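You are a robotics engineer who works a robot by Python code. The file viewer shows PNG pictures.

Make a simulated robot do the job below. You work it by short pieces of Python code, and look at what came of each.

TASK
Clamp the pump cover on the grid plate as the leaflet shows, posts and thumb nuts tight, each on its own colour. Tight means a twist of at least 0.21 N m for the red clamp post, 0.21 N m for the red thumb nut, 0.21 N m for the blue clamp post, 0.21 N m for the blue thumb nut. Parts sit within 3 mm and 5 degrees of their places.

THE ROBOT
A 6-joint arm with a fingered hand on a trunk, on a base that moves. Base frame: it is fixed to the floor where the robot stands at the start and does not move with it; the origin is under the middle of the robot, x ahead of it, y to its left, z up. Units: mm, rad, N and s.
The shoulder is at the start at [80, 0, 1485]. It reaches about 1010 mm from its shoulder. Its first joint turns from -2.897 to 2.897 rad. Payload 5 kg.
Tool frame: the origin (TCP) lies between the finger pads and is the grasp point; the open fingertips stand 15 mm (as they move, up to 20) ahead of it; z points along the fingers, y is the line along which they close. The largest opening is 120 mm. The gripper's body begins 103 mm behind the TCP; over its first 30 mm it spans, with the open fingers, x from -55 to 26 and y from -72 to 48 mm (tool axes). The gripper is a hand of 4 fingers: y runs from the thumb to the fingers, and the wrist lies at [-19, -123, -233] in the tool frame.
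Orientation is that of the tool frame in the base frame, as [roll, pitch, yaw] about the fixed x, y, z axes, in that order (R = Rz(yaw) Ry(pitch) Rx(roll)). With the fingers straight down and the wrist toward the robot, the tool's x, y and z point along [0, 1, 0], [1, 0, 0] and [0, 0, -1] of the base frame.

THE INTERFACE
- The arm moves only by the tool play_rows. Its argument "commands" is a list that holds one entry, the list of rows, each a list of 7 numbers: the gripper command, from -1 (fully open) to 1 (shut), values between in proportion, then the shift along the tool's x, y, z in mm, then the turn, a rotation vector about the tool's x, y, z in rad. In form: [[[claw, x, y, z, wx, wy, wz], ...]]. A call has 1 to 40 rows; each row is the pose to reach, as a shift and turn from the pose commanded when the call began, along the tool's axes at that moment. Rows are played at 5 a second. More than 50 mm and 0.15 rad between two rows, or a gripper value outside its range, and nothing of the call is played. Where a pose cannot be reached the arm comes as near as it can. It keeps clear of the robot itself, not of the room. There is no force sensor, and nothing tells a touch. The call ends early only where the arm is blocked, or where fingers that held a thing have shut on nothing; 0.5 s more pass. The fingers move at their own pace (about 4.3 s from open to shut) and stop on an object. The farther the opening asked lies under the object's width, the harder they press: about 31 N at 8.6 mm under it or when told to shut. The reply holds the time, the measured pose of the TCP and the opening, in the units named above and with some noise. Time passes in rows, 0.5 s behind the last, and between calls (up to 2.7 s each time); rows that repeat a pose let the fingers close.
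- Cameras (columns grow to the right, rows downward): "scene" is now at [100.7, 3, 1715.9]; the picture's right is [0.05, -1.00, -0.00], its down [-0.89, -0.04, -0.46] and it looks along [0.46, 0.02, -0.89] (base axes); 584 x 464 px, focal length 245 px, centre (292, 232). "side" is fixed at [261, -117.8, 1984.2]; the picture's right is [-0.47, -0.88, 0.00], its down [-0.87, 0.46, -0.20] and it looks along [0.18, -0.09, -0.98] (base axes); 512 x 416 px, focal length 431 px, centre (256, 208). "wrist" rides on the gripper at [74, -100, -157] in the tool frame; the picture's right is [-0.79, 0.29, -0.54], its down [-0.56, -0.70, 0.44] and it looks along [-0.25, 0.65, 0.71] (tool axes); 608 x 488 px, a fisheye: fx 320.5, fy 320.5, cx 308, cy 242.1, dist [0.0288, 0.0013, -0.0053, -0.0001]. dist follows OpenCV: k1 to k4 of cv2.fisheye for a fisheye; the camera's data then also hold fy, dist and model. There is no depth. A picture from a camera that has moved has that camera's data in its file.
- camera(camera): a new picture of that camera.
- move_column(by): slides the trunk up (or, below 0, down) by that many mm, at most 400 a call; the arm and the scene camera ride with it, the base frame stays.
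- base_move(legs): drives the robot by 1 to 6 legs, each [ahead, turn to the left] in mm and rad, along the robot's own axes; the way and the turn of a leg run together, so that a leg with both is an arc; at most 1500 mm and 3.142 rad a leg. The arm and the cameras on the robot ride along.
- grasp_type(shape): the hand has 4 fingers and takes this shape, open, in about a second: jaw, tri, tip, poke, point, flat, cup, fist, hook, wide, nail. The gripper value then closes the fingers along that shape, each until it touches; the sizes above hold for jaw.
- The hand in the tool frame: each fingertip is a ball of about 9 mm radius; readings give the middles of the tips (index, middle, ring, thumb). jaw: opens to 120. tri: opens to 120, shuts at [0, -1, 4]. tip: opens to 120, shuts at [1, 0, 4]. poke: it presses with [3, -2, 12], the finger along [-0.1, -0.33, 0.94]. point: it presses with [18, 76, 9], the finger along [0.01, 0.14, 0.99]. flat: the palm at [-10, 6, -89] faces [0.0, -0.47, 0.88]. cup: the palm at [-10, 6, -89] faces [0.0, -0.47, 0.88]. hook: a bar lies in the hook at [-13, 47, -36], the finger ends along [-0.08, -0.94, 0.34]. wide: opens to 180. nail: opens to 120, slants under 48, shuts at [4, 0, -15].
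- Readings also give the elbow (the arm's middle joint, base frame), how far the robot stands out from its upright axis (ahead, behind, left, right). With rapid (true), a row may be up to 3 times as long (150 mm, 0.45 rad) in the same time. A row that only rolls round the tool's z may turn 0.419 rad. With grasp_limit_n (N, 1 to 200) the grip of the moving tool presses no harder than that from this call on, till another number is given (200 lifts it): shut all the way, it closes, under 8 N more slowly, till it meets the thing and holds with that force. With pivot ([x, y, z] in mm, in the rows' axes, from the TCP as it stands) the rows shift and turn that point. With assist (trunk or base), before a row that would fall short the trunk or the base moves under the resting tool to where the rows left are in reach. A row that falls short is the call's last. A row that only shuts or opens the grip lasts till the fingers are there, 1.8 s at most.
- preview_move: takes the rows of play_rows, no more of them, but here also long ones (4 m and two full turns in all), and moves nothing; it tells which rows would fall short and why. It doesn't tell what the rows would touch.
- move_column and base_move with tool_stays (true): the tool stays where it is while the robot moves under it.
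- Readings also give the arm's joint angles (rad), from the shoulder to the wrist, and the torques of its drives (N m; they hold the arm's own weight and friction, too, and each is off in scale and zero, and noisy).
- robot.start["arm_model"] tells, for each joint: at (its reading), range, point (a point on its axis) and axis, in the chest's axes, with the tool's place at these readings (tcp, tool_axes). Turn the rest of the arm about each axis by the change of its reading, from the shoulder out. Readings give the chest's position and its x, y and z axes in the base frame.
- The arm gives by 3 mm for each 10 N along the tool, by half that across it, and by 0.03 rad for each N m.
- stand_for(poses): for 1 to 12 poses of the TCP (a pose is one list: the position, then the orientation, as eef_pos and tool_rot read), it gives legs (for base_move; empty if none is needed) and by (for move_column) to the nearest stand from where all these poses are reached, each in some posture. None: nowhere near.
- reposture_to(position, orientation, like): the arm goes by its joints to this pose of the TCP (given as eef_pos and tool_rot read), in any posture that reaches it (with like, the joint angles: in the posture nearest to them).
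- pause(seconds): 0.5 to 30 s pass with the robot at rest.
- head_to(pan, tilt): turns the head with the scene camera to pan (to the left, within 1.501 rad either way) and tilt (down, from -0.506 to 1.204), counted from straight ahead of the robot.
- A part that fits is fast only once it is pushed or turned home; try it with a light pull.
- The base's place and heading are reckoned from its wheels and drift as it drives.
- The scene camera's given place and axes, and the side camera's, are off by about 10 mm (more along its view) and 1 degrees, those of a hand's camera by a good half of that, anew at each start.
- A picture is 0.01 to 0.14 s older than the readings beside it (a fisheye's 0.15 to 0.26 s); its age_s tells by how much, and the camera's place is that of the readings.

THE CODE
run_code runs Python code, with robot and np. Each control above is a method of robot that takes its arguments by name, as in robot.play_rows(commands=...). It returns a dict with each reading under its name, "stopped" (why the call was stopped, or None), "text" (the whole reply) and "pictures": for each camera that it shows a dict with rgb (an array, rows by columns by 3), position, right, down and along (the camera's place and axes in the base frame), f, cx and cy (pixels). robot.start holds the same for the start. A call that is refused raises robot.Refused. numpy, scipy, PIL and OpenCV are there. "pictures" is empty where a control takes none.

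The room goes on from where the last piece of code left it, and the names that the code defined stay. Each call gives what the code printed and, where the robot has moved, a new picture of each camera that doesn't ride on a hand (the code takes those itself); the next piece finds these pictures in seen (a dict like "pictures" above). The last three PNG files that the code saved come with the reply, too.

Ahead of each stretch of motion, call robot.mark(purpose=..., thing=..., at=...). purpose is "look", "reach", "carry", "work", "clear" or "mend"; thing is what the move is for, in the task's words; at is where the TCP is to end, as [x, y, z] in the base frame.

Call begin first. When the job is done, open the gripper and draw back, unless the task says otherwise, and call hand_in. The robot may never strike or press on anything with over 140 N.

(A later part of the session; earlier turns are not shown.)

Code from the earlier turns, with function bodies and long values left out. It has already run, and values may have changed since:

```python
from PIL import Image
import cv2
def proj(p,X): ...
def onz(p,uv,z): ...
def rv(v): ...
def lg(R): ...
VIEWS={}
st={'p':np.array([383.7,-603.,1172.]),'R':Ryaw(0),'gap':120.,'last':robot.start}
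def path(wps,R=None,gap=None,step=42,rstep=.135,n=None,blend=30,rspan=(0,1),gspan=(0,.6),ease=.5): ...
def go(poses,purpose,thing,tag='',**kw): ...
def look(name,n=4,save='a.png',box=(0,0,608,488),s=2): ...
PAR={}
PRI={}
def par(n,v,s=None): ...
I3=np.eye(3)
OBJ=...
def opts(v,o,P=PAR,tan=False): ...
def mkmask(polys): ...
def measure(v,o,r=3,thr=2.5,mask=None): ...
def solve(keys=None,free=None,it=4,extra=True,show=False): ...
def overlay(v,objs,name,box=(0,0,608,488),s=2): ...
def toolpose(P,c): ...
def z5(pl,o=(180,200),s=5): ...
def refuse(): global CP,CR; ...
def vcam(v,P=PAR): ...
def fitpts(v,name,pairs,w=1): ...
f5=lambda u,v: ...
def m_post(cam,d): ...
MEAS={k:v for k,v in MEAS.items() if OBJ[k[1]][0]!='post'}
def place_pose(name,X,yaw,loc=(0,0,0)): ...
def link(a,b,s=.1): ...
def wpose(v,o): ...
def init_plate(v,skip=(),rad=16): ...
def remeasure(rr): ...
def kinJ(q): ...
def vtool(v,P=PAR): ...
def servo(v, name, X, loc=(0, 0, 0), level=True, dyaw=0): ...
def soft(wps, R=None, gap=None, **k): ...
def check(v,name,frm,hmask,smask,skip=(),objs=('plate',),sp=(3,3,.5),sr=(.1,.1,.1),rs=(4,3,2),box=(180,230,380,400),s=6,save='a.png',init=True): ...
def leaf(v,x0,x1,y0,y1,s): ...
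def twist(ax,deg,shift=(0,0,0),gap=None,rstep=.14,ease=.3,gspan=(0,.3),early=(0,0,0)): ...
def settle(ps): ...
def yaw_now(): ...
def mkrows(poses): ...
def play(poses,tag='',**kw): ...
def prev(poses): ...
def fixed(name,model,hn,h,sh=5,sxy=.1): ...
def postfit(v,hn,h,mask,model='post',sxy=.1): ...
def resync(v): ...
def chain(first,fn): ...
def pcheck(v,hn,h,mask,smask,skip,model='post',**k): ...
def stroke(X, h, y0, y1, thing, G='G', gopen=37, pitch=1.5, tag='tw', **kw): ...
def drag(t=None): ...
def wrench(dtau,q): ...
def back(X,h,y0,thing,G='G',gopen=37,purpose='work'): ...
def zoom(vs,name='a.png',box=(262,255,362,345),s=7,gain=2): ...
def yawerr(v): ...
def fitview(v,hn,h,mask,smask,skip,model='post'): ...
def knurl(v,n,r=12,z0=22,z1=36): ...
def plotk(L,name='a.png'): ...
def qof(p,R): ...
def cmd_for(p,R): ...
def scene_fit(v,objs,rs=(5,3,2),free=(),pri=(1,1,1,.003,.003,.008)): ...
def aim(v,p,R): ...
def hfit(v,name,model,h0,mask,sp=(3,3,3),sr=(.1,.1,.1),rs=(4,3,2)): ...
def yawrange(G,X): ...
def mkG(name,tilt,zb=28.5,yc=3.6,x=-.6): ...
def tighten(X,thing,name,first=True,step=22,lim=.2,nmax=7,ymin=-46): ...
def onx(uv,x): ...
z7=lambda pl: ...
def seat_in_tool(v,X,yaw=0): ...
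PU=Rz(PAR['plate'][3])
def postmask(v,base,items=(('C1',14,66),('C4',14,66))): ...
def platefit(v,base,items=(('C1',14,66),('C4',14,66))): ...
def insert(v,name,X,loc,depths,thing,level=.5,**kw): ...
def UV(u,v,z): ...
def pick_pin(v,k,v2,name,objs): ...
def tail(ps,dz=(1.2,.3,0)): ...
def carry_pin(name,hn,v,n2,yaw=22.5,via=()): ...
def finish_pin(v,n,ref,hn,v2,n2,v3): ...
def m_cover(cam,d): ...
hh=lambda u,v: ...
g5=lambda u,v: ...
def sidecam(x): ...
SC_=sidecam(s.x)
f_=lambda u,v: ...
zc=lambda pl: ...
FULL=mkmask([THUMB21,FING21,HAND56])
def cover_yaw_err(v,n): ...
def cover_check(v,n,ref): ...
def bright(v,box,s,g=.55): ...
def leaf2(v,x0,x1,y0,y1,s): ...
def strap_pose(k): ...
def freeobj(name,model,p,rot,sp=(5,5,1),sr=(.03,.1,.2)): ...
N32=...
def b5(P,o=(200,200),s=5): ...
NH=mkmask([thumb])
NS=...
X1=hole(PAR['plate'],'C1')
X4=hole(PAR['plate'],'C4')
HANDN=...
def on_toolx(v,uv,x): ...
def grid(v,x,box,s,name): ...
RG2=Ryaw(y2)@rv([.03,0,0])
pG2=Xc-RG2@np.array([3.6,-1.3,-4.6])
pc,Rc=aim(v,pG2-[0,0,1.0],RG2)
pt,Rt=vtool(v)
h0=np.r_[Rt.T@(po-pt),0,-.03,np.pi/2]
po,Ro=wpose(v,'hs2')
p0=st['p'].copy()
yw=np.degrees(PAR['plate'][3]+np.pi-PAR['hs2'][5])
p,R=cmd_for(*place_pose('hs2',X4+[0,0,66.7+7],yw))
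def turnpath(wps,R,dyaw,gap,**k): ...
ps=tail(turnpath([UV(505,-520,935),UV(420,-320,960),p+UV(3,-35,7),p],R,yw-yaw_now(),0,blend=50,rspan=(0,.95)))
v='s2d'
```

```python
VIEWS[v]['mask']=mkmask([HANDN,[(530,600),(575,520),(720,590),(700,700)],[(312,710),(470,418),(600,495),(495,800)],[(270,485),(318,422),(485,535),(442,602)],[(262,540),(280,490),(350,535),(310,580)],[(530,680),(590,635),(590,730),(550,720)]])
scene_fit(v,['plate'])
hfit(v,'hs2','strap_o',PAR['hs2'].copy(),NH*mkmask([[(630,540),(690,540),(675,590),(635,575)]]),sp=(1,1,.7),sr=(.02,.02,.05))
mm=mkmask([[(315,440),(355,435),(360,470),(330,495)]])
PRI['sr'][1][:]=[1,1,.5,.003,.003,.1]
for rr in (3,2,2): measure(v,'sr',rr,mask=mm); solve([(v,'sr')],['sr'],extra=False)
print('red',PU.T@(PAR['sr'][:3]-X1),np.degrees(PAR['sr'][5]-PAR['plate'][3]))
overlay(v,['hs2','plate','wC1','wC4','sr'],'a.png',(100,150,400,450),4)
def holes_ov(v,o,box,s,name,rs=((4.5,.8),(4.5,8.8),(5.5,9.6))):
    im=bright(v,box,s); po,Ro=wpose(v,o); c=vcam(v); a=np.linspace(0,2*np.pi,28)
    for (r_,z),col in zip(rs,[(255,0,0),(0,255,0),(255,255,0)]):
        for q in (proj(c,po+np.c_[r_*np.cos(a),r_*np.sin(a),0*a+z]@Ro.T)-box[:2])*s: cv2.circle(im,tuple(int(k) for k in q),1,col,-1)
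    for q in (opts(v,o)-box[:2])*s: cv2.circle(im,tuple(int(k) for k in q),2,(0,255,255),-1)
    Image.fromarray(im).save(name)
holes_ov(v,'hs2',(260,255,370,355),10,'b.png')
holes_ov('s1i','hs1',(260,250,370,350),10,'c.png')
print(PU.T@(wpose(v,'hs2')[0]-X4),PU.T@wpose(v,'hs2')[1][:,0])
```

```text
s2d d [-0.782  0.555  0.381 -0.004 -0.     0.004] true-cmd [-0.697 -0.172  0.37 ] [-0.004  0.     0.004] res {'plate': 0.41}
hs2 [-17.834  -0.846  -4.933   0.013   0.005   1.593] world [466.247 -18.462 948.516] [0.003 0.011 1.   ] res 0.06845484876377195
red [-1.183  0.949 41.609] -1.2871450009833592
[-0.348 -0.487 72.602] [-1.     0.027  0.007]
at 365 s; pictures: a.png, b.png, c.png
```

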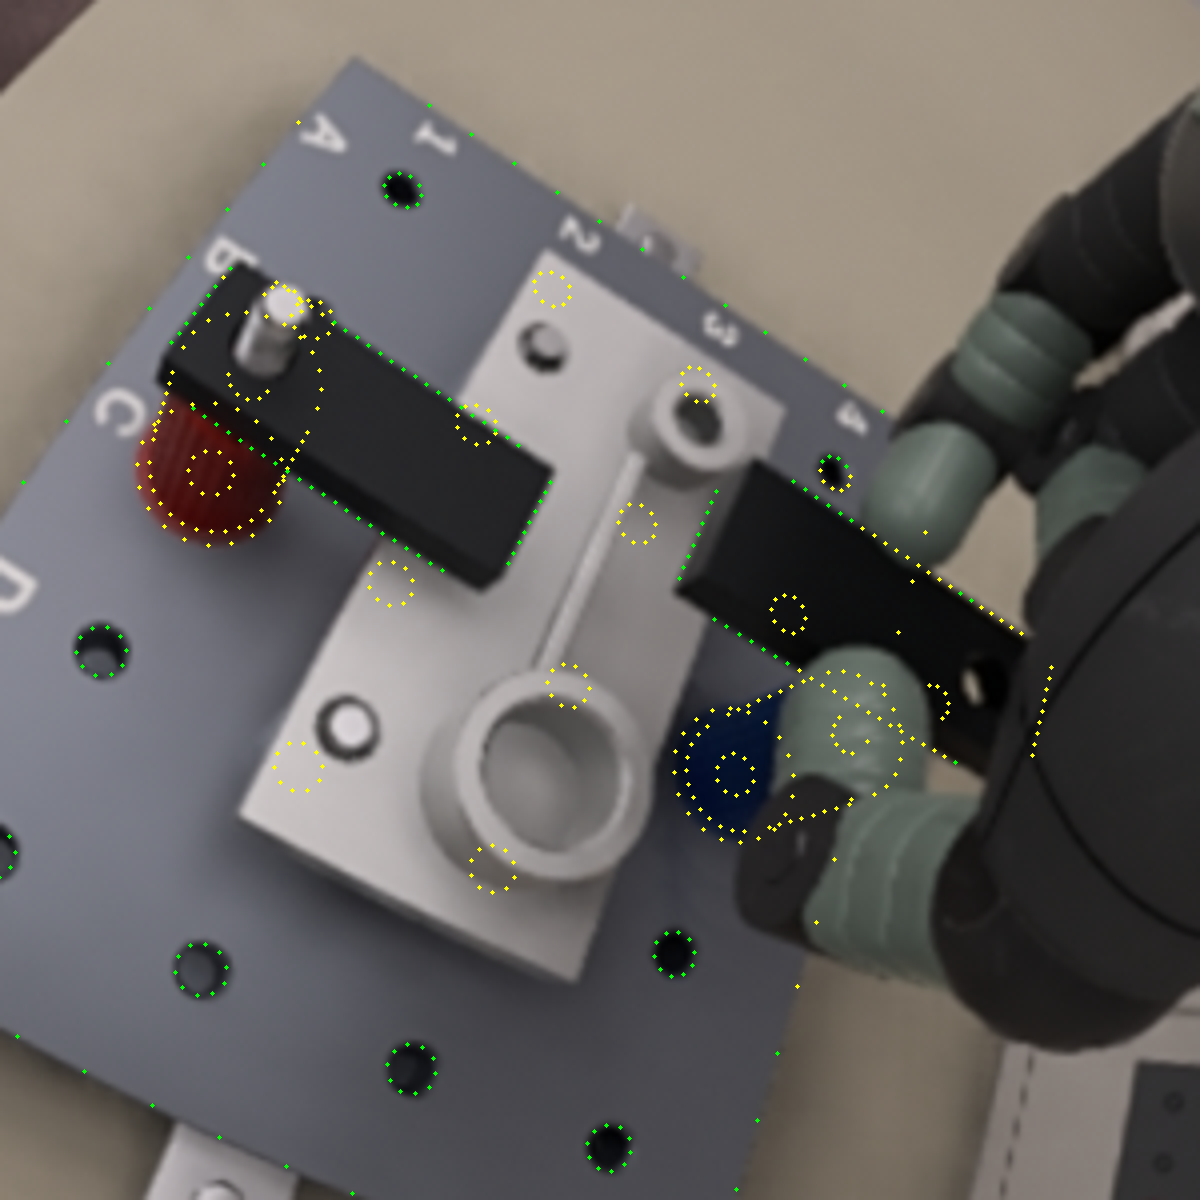

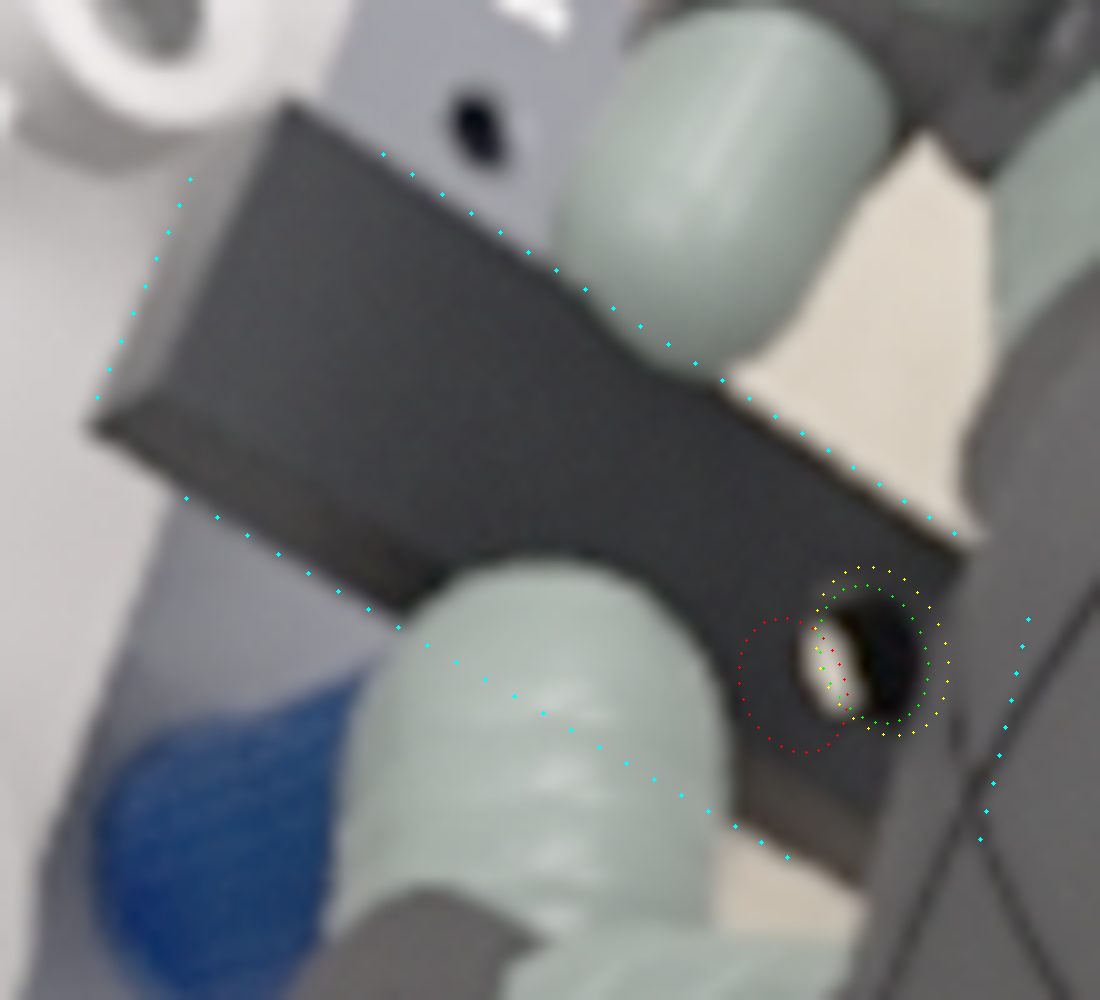

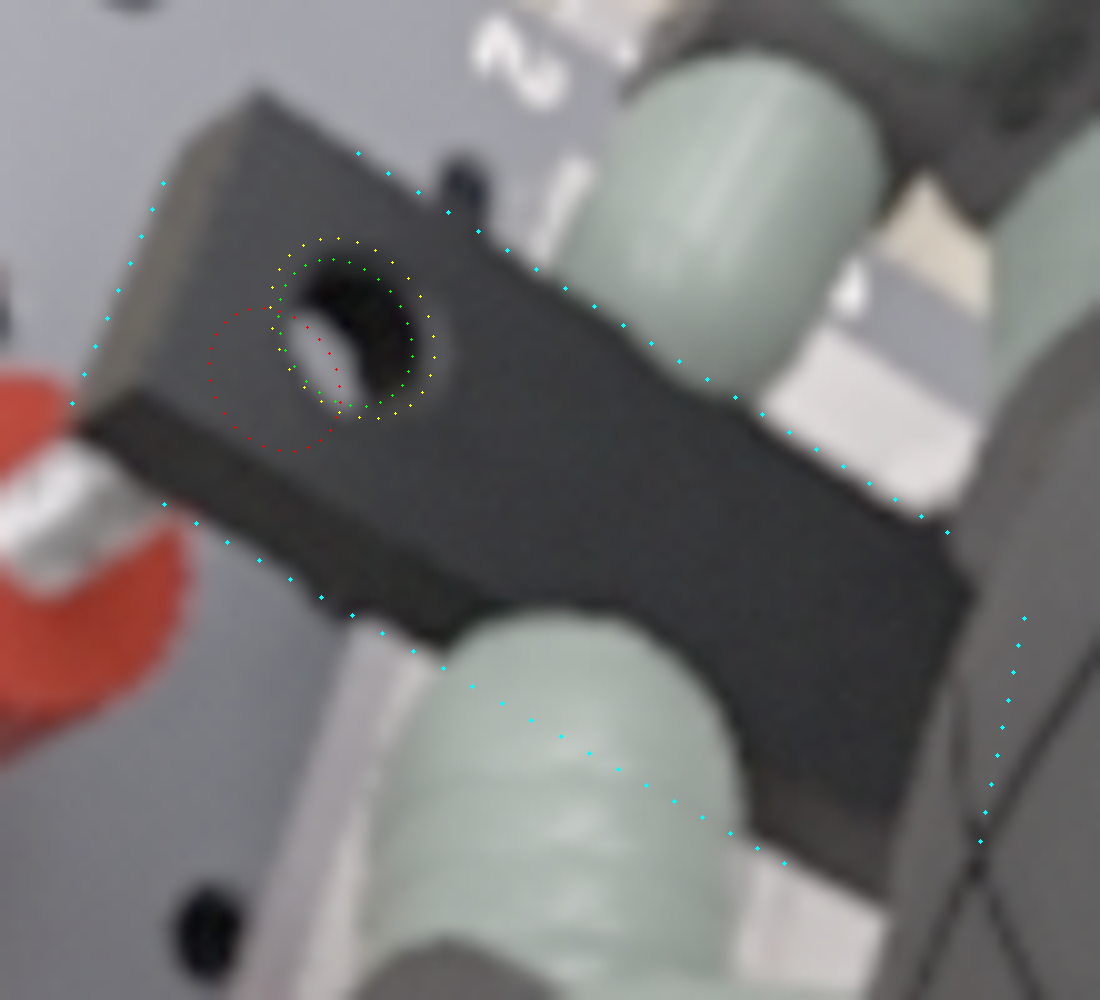

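```python
p,R=servo(v,'hs2',X4+UV(.2,.3,66.7),level=False,dyaw=.025)
r=go([(p+[0,0,d],R,0) for d in (4.5,2,0,-2.5,-5.5,-8.5,-10.5,-11)],'carry','black strap for the blue post','ins')
v='s2e'; look(v,save='a.png')
def plmask(v,hand,extra=(),blue=True,nuts=False):
    vtool(v); c=vcam(v); m=hand.copy(); P0=np.array(PAR['plate'][:3]); a=np.linspace(0,2*np.pi,16)
    def hull(X):
        H=cv2.convexHull(np.int32(proj(c,np.array(X)))); cv2.fillConvexPoly(m,H,0); cv2.polylines(m,[H],True,0,7)
    def bx(u0,u1,v0,v1,z0,z1): hull([P0+UV(u,w,z) for u in np.linspace(u0,u1,4) for w in np.linspace(v0,v1,4) for z in (z0,z1)])
    def cy(u,w,r,z0,z1): hull(np.vstack([P0+UV(u,w,z)+np.c_[r*np.cos(a),r*np.sin(a),0*a] for z in (z0,z1)]))
    bx(-31,31,-56,56,25,37); cy(8,-36,16,36,55); cy(10,38,11,36,48)
    for u,w in ((-20,40),(-20,-40),(20,0)): cy(u,w,11,0,27)
    for s in (-1,1): cy(60*s,0,14.5,0,42); cy(60*s,0,15.5 if nuts else 4.5,42,70); bx(71*s,9*s,-11.5,11.5,41,52)
    VIEWS[v]['mask']=m; return m
NSH=mkmask([HANDN,[(530,600),(575,520),(720,590),(700,700)]])
plmask(v,NSH); scene_fit(v,['plate'])
hfit(v,'hs2','strap_o',PAR['hs2'].copy(),NH*mkmask([[(630,540),(665,540),(665,580),(635,575)]]),sp=(1,1,.7),sr=(.05,.02,.05))
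holes_ov(v,'hs2',(260,255,370,355),10,'b.png')
print(PU.T@(wpose(v,'hs2')[0]-X4),PU.T@wpose(v,'hs2')[1][:,0])
```

```text
part at [466.247 -18.462 948.516] to go [ 0.212  0.935 -5.902] axis [0.003 0.011 1.   ]
ins t 366.5 pos [449.4 -24.2 928.3] err [-0.807 -1.336  2.101] rerr [ 0. -4.  3.] gap 17.6 stop None
    tips [[3.9, 16.2, -15.3], [-10.8, -2.3, -68.6], [-32.4, -5.0, -78.7], [4.3, -20.2, -17.1]] tq [0.94, 14.22, 2.69, 8.28, 1.23, 0.14, -0.42]
s2e cam in read [  70.645  -98.516 -156.302] [-0.606  0.841  2.453] in cmd [  72.225  -99.468 -158.255] [-0.609  0.838  2.449]
s2e d [-0.726  0.816  0.656 -0.005  0.001  0.001] true-cmd [-1.235  0.236  0.096] [-0.005  0.001  0.002] res {'plate': 0.51}
hs2 [-18.807  -0.218  -5.392  -0.033  -0.      1.608] world [466.622 -16.219 931.792] [-0.038 -0.009  0.999] res 0.07890543594250753
[ 0.842  1.451 55.878] [-0.999 -0.011 -0.038]
at 367 s; pictures: scene, side, a.png, b.png
```

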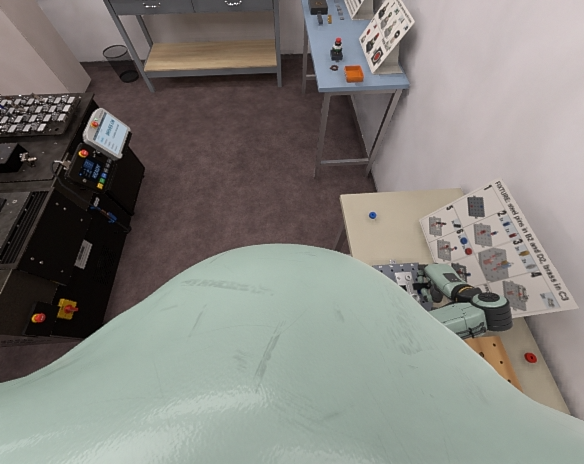

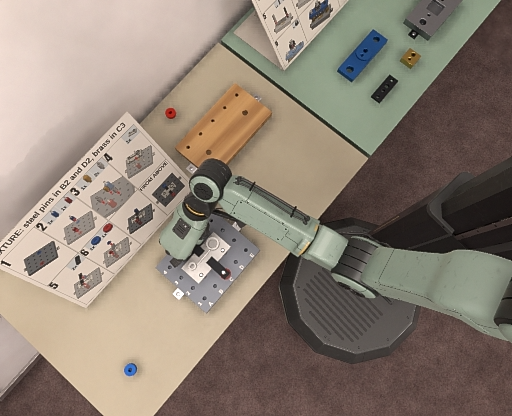

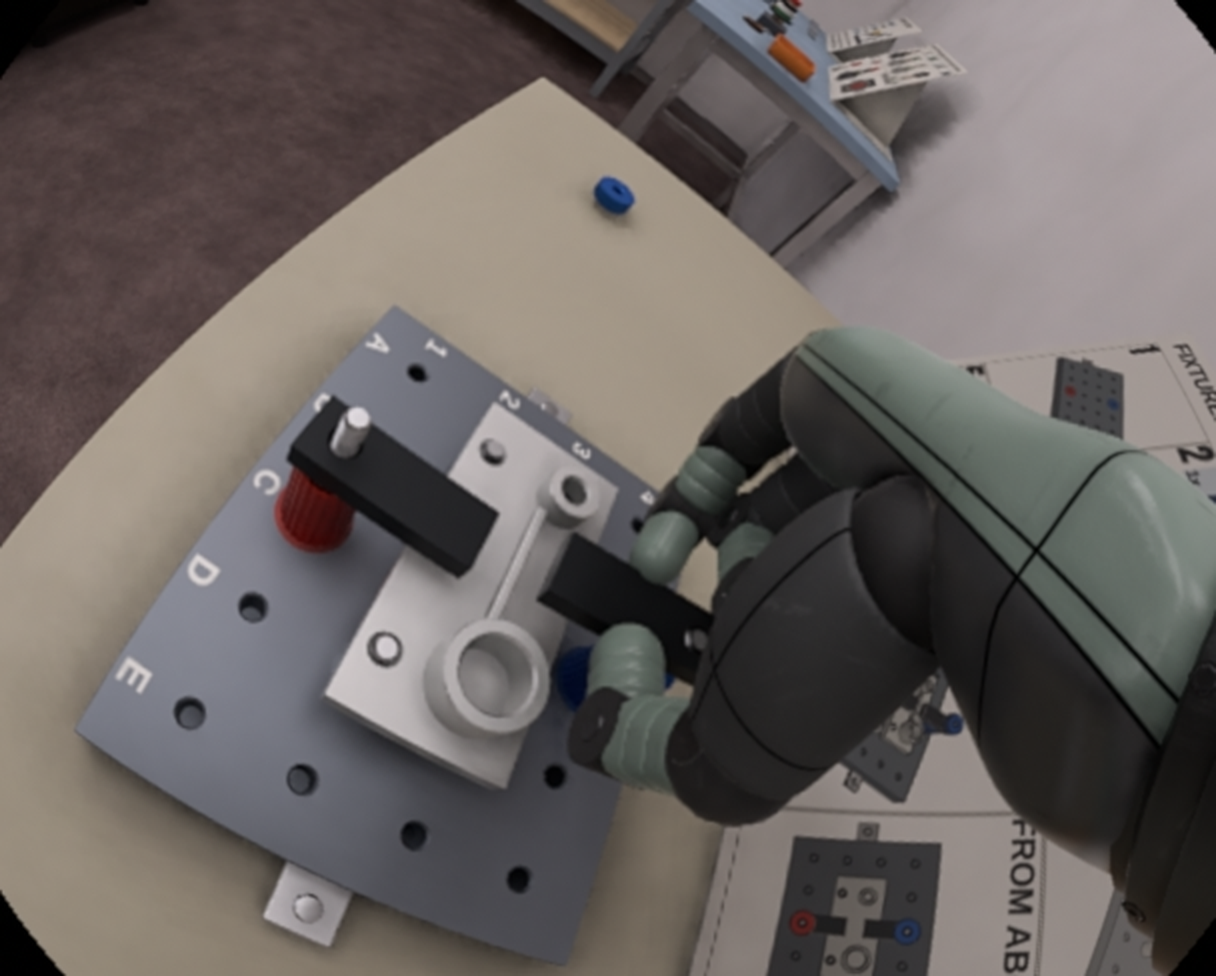

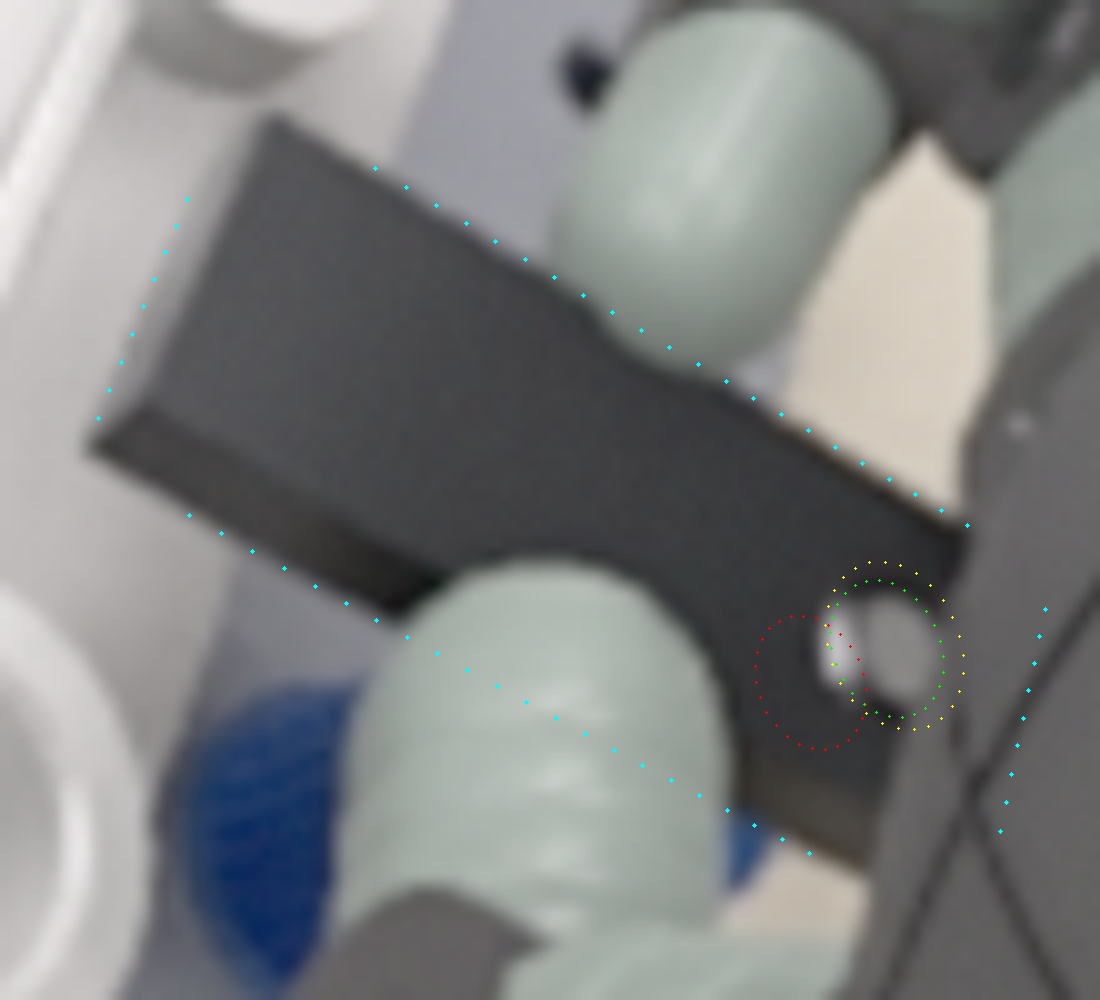

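```python
p0=st['p']+UV(.7,0,0); R1=st['R']
r=go([(p0-[0,0,d],R1,0) for d in (3,7,10.5,13,14,14.3)],'carry','black strap for the blue post','seat')
v='s2f'; look(v,save='a.png')
plmask(v,NSH); scene_fit(v,['plate'])
hfit(v,'hs2','strap_o',PAR['hs2'].copy(),NH*mkmask([[(630,540),(665,540),(665,580),(635,575)]]),sp=(1,1,.7),sr=(.05,.02,.05))
holes_ov(v,'hs2',(260,255,370,355),10,'b.png')
print(PU.T@(wpose(v,'hs2')[0]-X4),PU.T@wpose(v,'hs2')[1][:,0])
```

```text
seat t 368.0 pos [451.7 -23.9 914.3] err [ 0.844 -1.299  2.401] rerr [ 0. -4.  3.] gap 17.5 stop None
    tips [[4.8, 15.9, -14.3], [-10.8, -2.3, -68.6], [-32.4, -5.0, -78.7], [2.8, -20.1, -17.5]] tq [0.3, 13.97, 1.84, 7.85, 1.2, 0.3, -0.37]
s2f cam in read [  73.796  -99.252 -157.139] [-0.608  0.842  2.455] in cmd [  73.815 -100.754 -159.367] [-0.61   0.839  2.45 ]
s2f d [-0.349  1.109  0.006 -0.004  0.004  0.003] true-cmd [-0.522 -0.374  0.16 ] [-0.004  0.003  0.003] res {'plate': 0.59}
hs2 [-18.713  -0.83   -5.218  -0.008   0.003   1.597] world [468.121 -17.166 917.346] [-0.013  0.001  1.   ] res 0.06665297674961039
[ 1.876  0.011 41.432] [-1.    -0.001 -0.011]
at 368 s; pictures: scene, side, a.png, b.png
```

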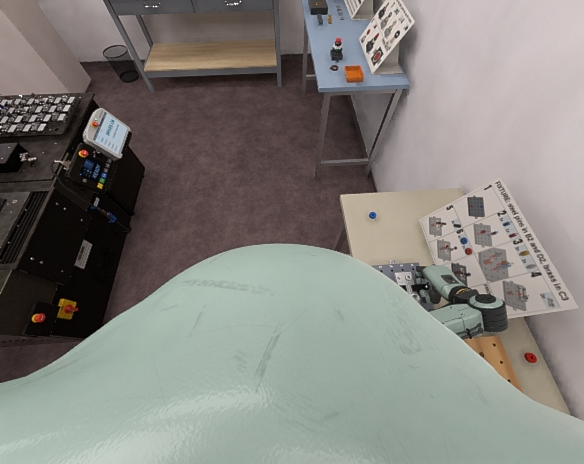

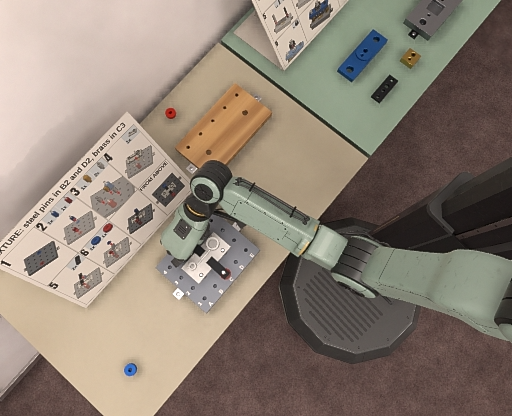

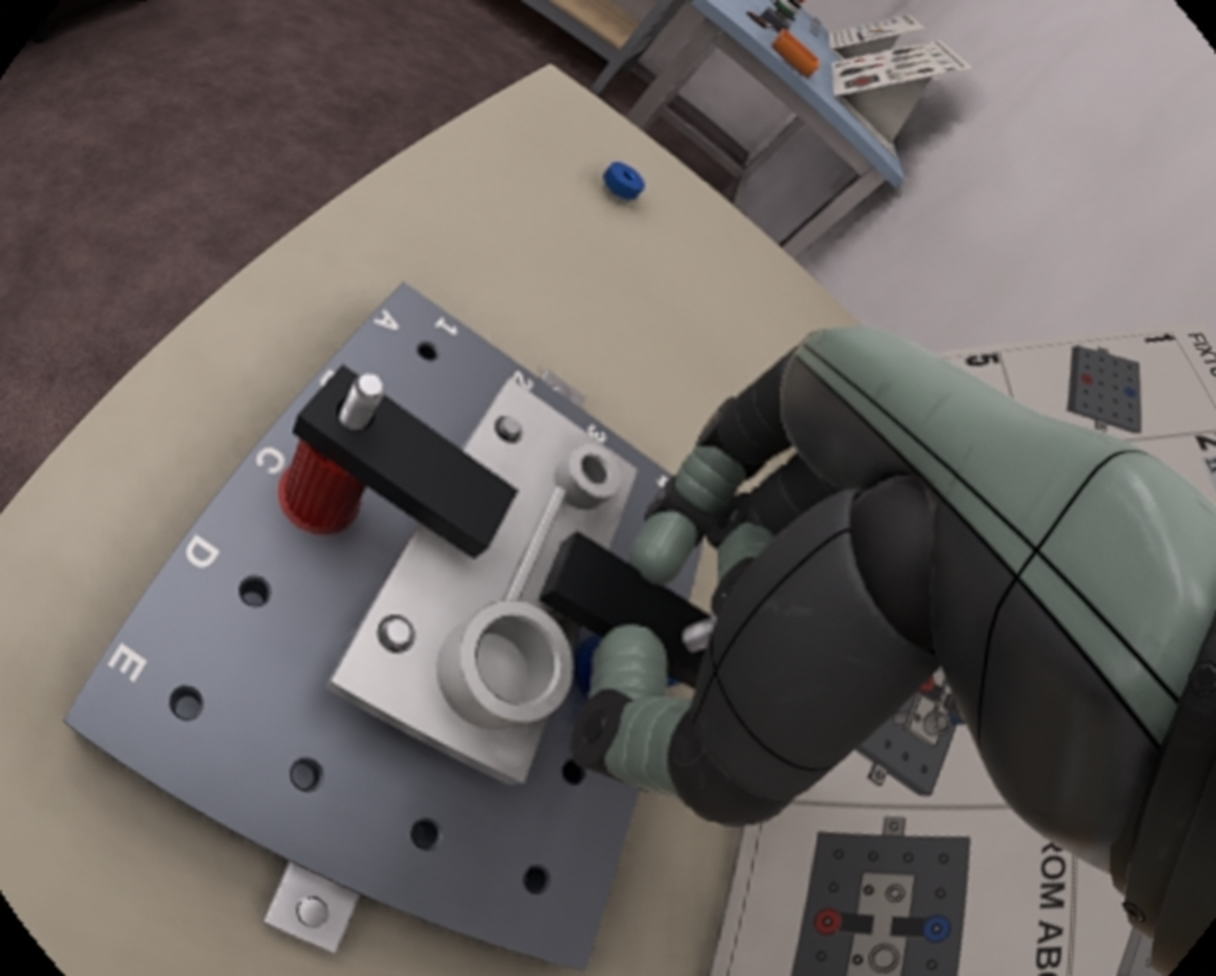

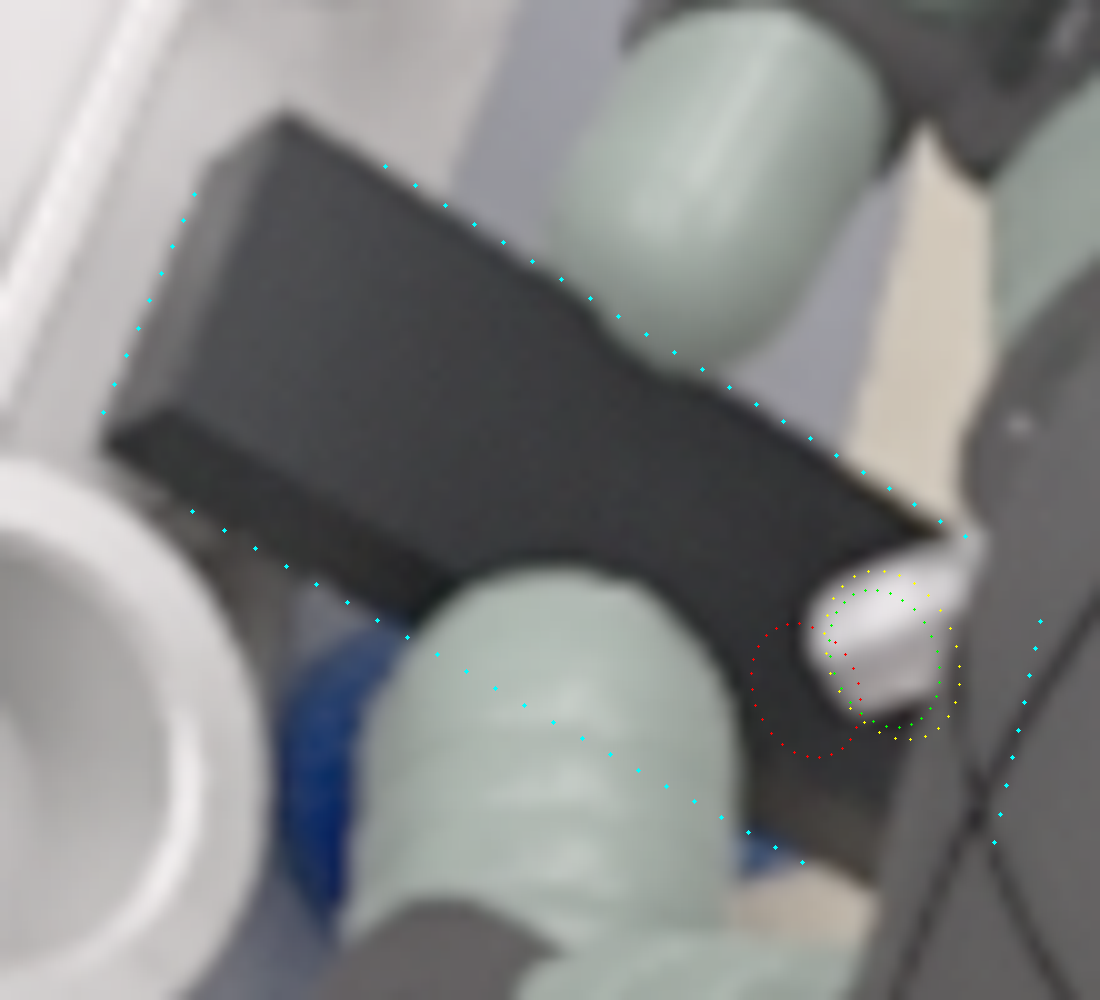

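```python
p0=st['p'].copy(); R0=st['R'].copy()
ps=[(p0,R0,28)]+[(p0+UV(*d),R0,28) for d in ((1,0,5),(1.5,0,17),(1,0,32),(-2,3,46),(-8,14,56),(-11,21,59))]
r=go(ps,'clear','black strap on the blue post','rel')
v='s2g'; look(v)
print(PAR['D_nut'],PAR['rnut'],OBJ['rnut'][:2],PRI['rnut'],PRI['D_nut'])
```

```text
rel t 370.7 pos [433.   -7.  971.7] err [0.224 0.267 0.801] rerr [-2. -5.  3.] gap 27.5 stop None
    tips [[3.8, 23.1, -15.5], [-10.6, -3.9, -55.6], [-33.7, -8.2, -64.5], [2.9, -23.9, -16.2]] tq [-0.06, 13.04, 1.58, 7.86, 1.54, 0.31, -0.29]
s2g cam in read [  72.427 -101.362 -158.017] [-0.608  0.842  2.454] in cmd [  72.492 -100.858 -158.857] [-0.61   0.836  2.45 ]
[14.485  9.453] [ 823.205 -125.885] ('nut', ['rnut', 'table']) (array([ 822. , -124.6]), array([100., 100.])) (array([16., 12.]), array([3., 3.]))
at 371 s; pictures: scene, side, a.png
```

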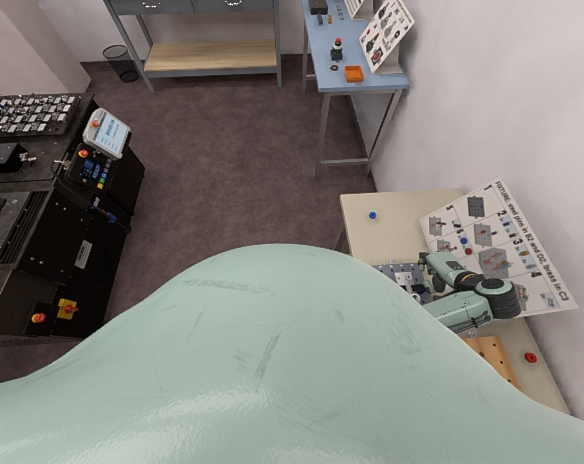

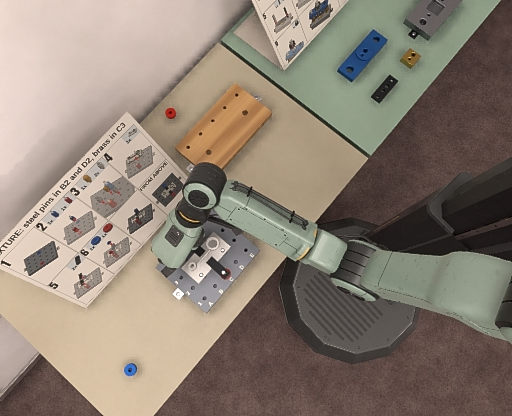

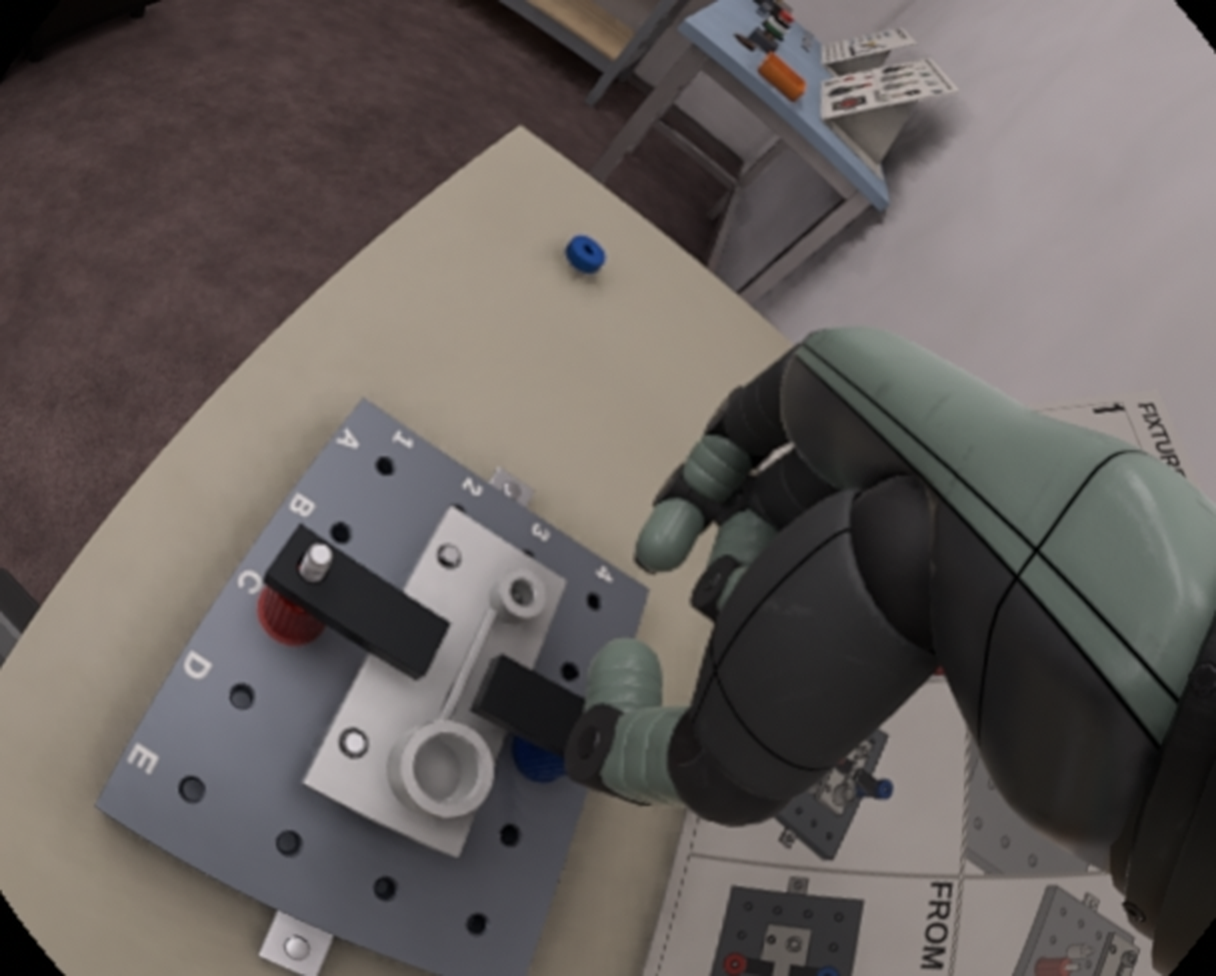

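```python
plmask(v,N32); scene_fit(v,['plate'],pri=(2,2,2,.003,.003,.008))
freeobj('sb','strap_o',X4+[0,0,41.4],[0,0,.385+np.pi],sp=(.5,.5,.3),sr=(.003,.003,.1))
for rr in (3,2,2): measure(v,'sb',rr,mask=N32); solve([(v,'sb')],['sb'],extra=False)
print('blue',PU.T@(PAR['sb'][:3]-X4),np.degrees(PAR['sb'][5]-PAR['plate'][3]))
overlay(v,['sb','sr'],'a.png',(110,230,330,440),5)
print(PAR['table'])
x=onz(vcam(v),(586/2,255/2),867); print(x,onz(SC_,(130.5,369.5),869))
par('bnut',x[:2],[100,100]); OBJ['bnut']=('nut',['bnut','table'],lambda P,c:(np.r_[P['bnut'],P['table']],I3))
for vv in ('s1i','s1j','s1k','s1l','s2d','s2e','s2f','s2g'):
    for rr in (3,2): measure(vv,'bnut',rr,mask=FULL); solve([(vv,'bnut')],['bnut'],extra=False)
    print(vv,PAR['bnut'])
ims=[]
for vv,o in (('s1k','bnut'),('s2f','bnut'),('s2g','bnut'),('s1d','rnut')):
    q=opts(vv,o).mean(0).astype(int); ims.append(bright(vv,(q[0]-22,q[1]-22,q[0]+22,q[1]+22),12,g=.75))
Image.fromarray(np.vstack([np.hstack(ims[:2]),np.hstack(ims[2:])])).save('b.png')
```

```text
s2g d [-1.186  0.368 -0.866 -0.002  0.001  0.002] true-cmd [-0.764 -0.055 -1.759] [-0.004 -0.001  0.001] res {'plate': 0.32}
blue [ 1.661 -0.394 41.541] 180.37825458375846
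[861.826]
[255.234 248.989 867.   ] [254.9   249.227 869.   ]
s1i [254.147 249.542]
s1j [254.655 248.984]
s1k [254.633 248.697]
s1l [253.957 249.77 ]
s2d [254.023 248.626]
s2e [254.224 248.097]
s2f [253.569 248.897]
s2g [254.477 249.537]
at 371 s; pictures: a.png, b.png
```

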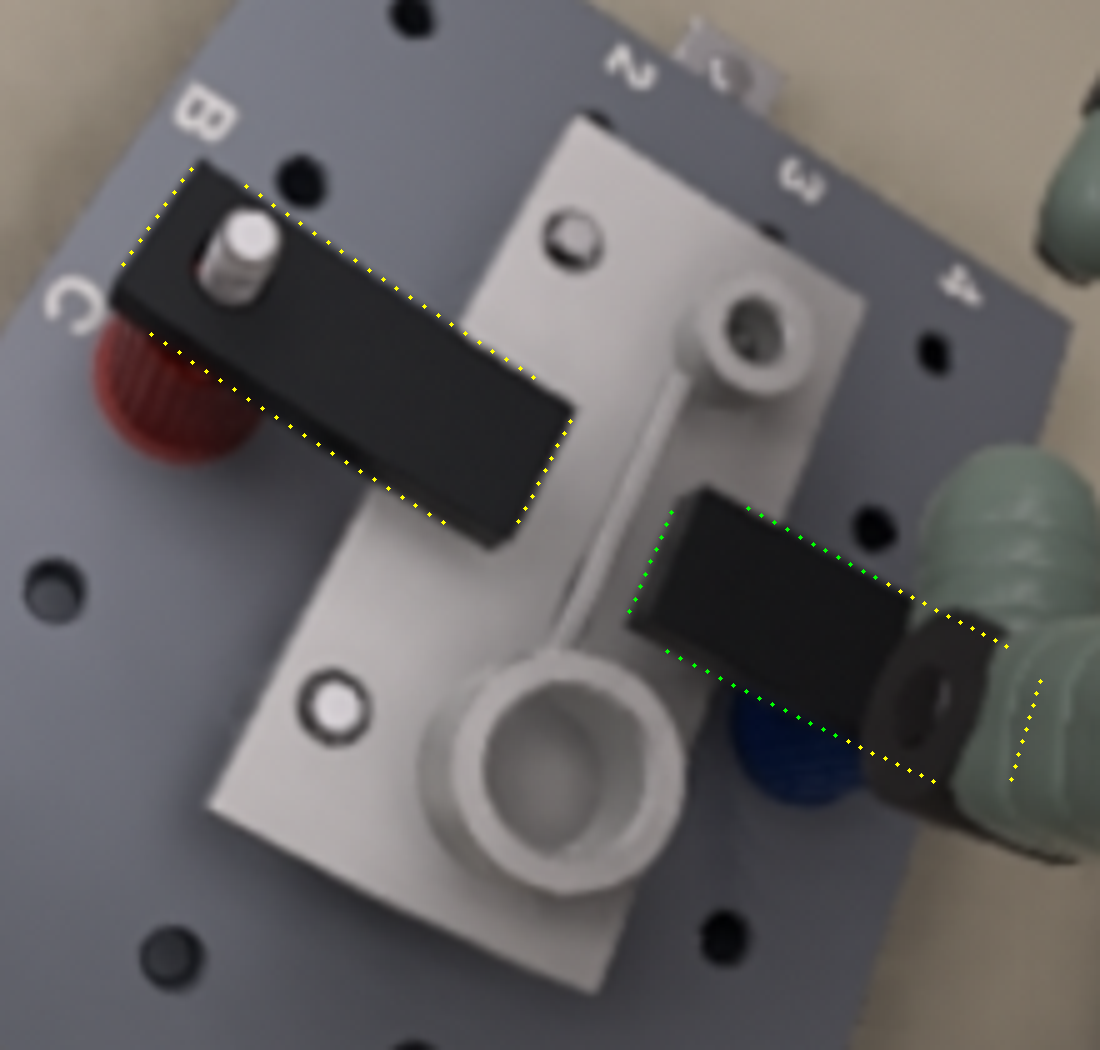

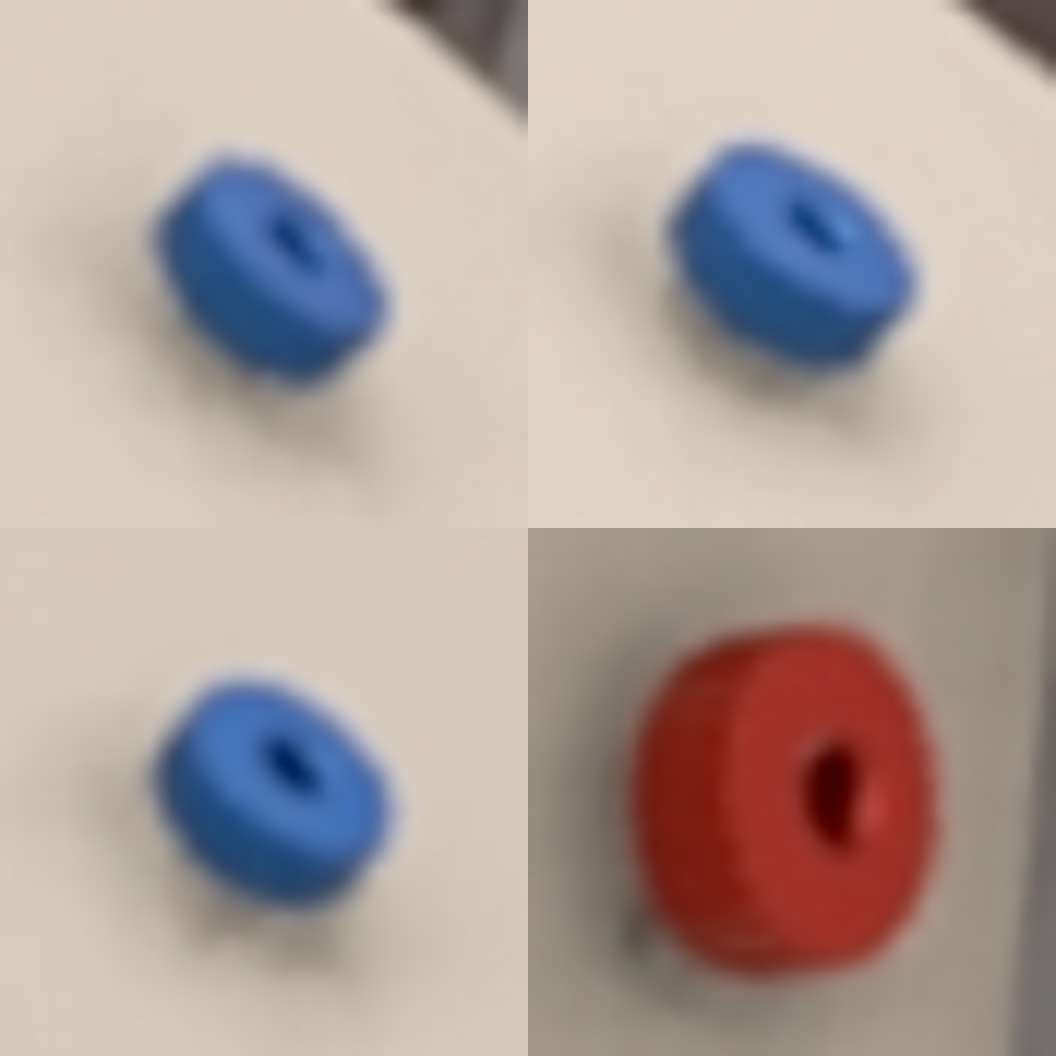

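```python
vs=[k[0] for k in MEAS if k[1]=='rnut']; 
for vv in vs:
    c=vcam(vv); d=np.r_[PAR['rnut'],867]-c['position']; print(vv,np.linalg.norm(d).round(),np.degrees(np.arcsin(-d[2]/np.linalg.norm(d))).round(),np.degrees(np.arctan2(d[1],d[0])).round(),opts(vv,'rnut').mean(0).round(),len(MEAS[vv,'rnut'][0]))
```

```text
v1 604.0 45.0 10.0 [293. 220.] 28
v2 429.0 45.0 19.0 [259. 186.] 28
v3 338.0 52.0 29.0 [209. 197.] 28
v4 298.0 44.0 29.0 [230. 162.] 28
v5 342.0 51.0 30.0 [208. 196.] 28
r1 352.0 46.0 5.0 [275. 262.] 28
r2 311.0 39.0 5.0 [310. 233.] 16
b1 325.0 46.0 17.0 [255. 217.] 28
b2 293.0 40.0 16.0 [276. 190.] 28
q1 334.0 44.0 42.0 [175. 161.] 28
q2 301.0 39.0 41.0 [189. 129.] 28
c1 559.0 21.0 12.0 [352. 116.] 28
c2 538.0 21.0 16.0 [351. 114.] 28
c3 514.0 22.0 23.0 [342. 114.] 28
c4 505.0 20.0 23.0 [351. 103.] 28
s1b 333.0 34.0 41.0 [438. 426.] 28
s1c 344.0 37.0 41.0 [422. 429.] 28
s1e 345.0 37.0 41.0 [422. 429.] 28
at 371 s; pictures: none, as the robot has not moved
```

```python
def nut_ov(vv,xy,zs,R=22,s=9,r=15):
    c=vcam(vv); q=proj(c,np.array([[*xy,867.]]))[0].astype(int); box=(q[0]-R,q[1]-R,q[0]+R,q[1]+R); im=bright(vv,box,s,g=.75); a=np.linspace(0,2*np.pi,36)
    for (rr,z),col in zip(zs,[(0,255,0),(255,255,0),(0,255,255),(255,255,255)]):
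        for p in (proj(c,np.c_[xy[0]+rr*np.cos(a),xy[1]+rr*np.sin(a),0*a+z])-box[:2])*s: cv2.circle(im,tuple(int(k) for k in p),1,col,-1)
    return im
zs=[(14.5,861.8),(14.5,871.3),(4,871.3),(8,857.7)]
ims=[nut_ov(vv,PAR['rnut'],zs) for vv in ('v4','b2','q2','c4','s1b','s1e')]
Image.fromarray(np.vstack([np.hstack(ims[:3]),np.hstack(ims[3:])])).save('b.png')
```

```text
at 371 s; pictures: b.png
```

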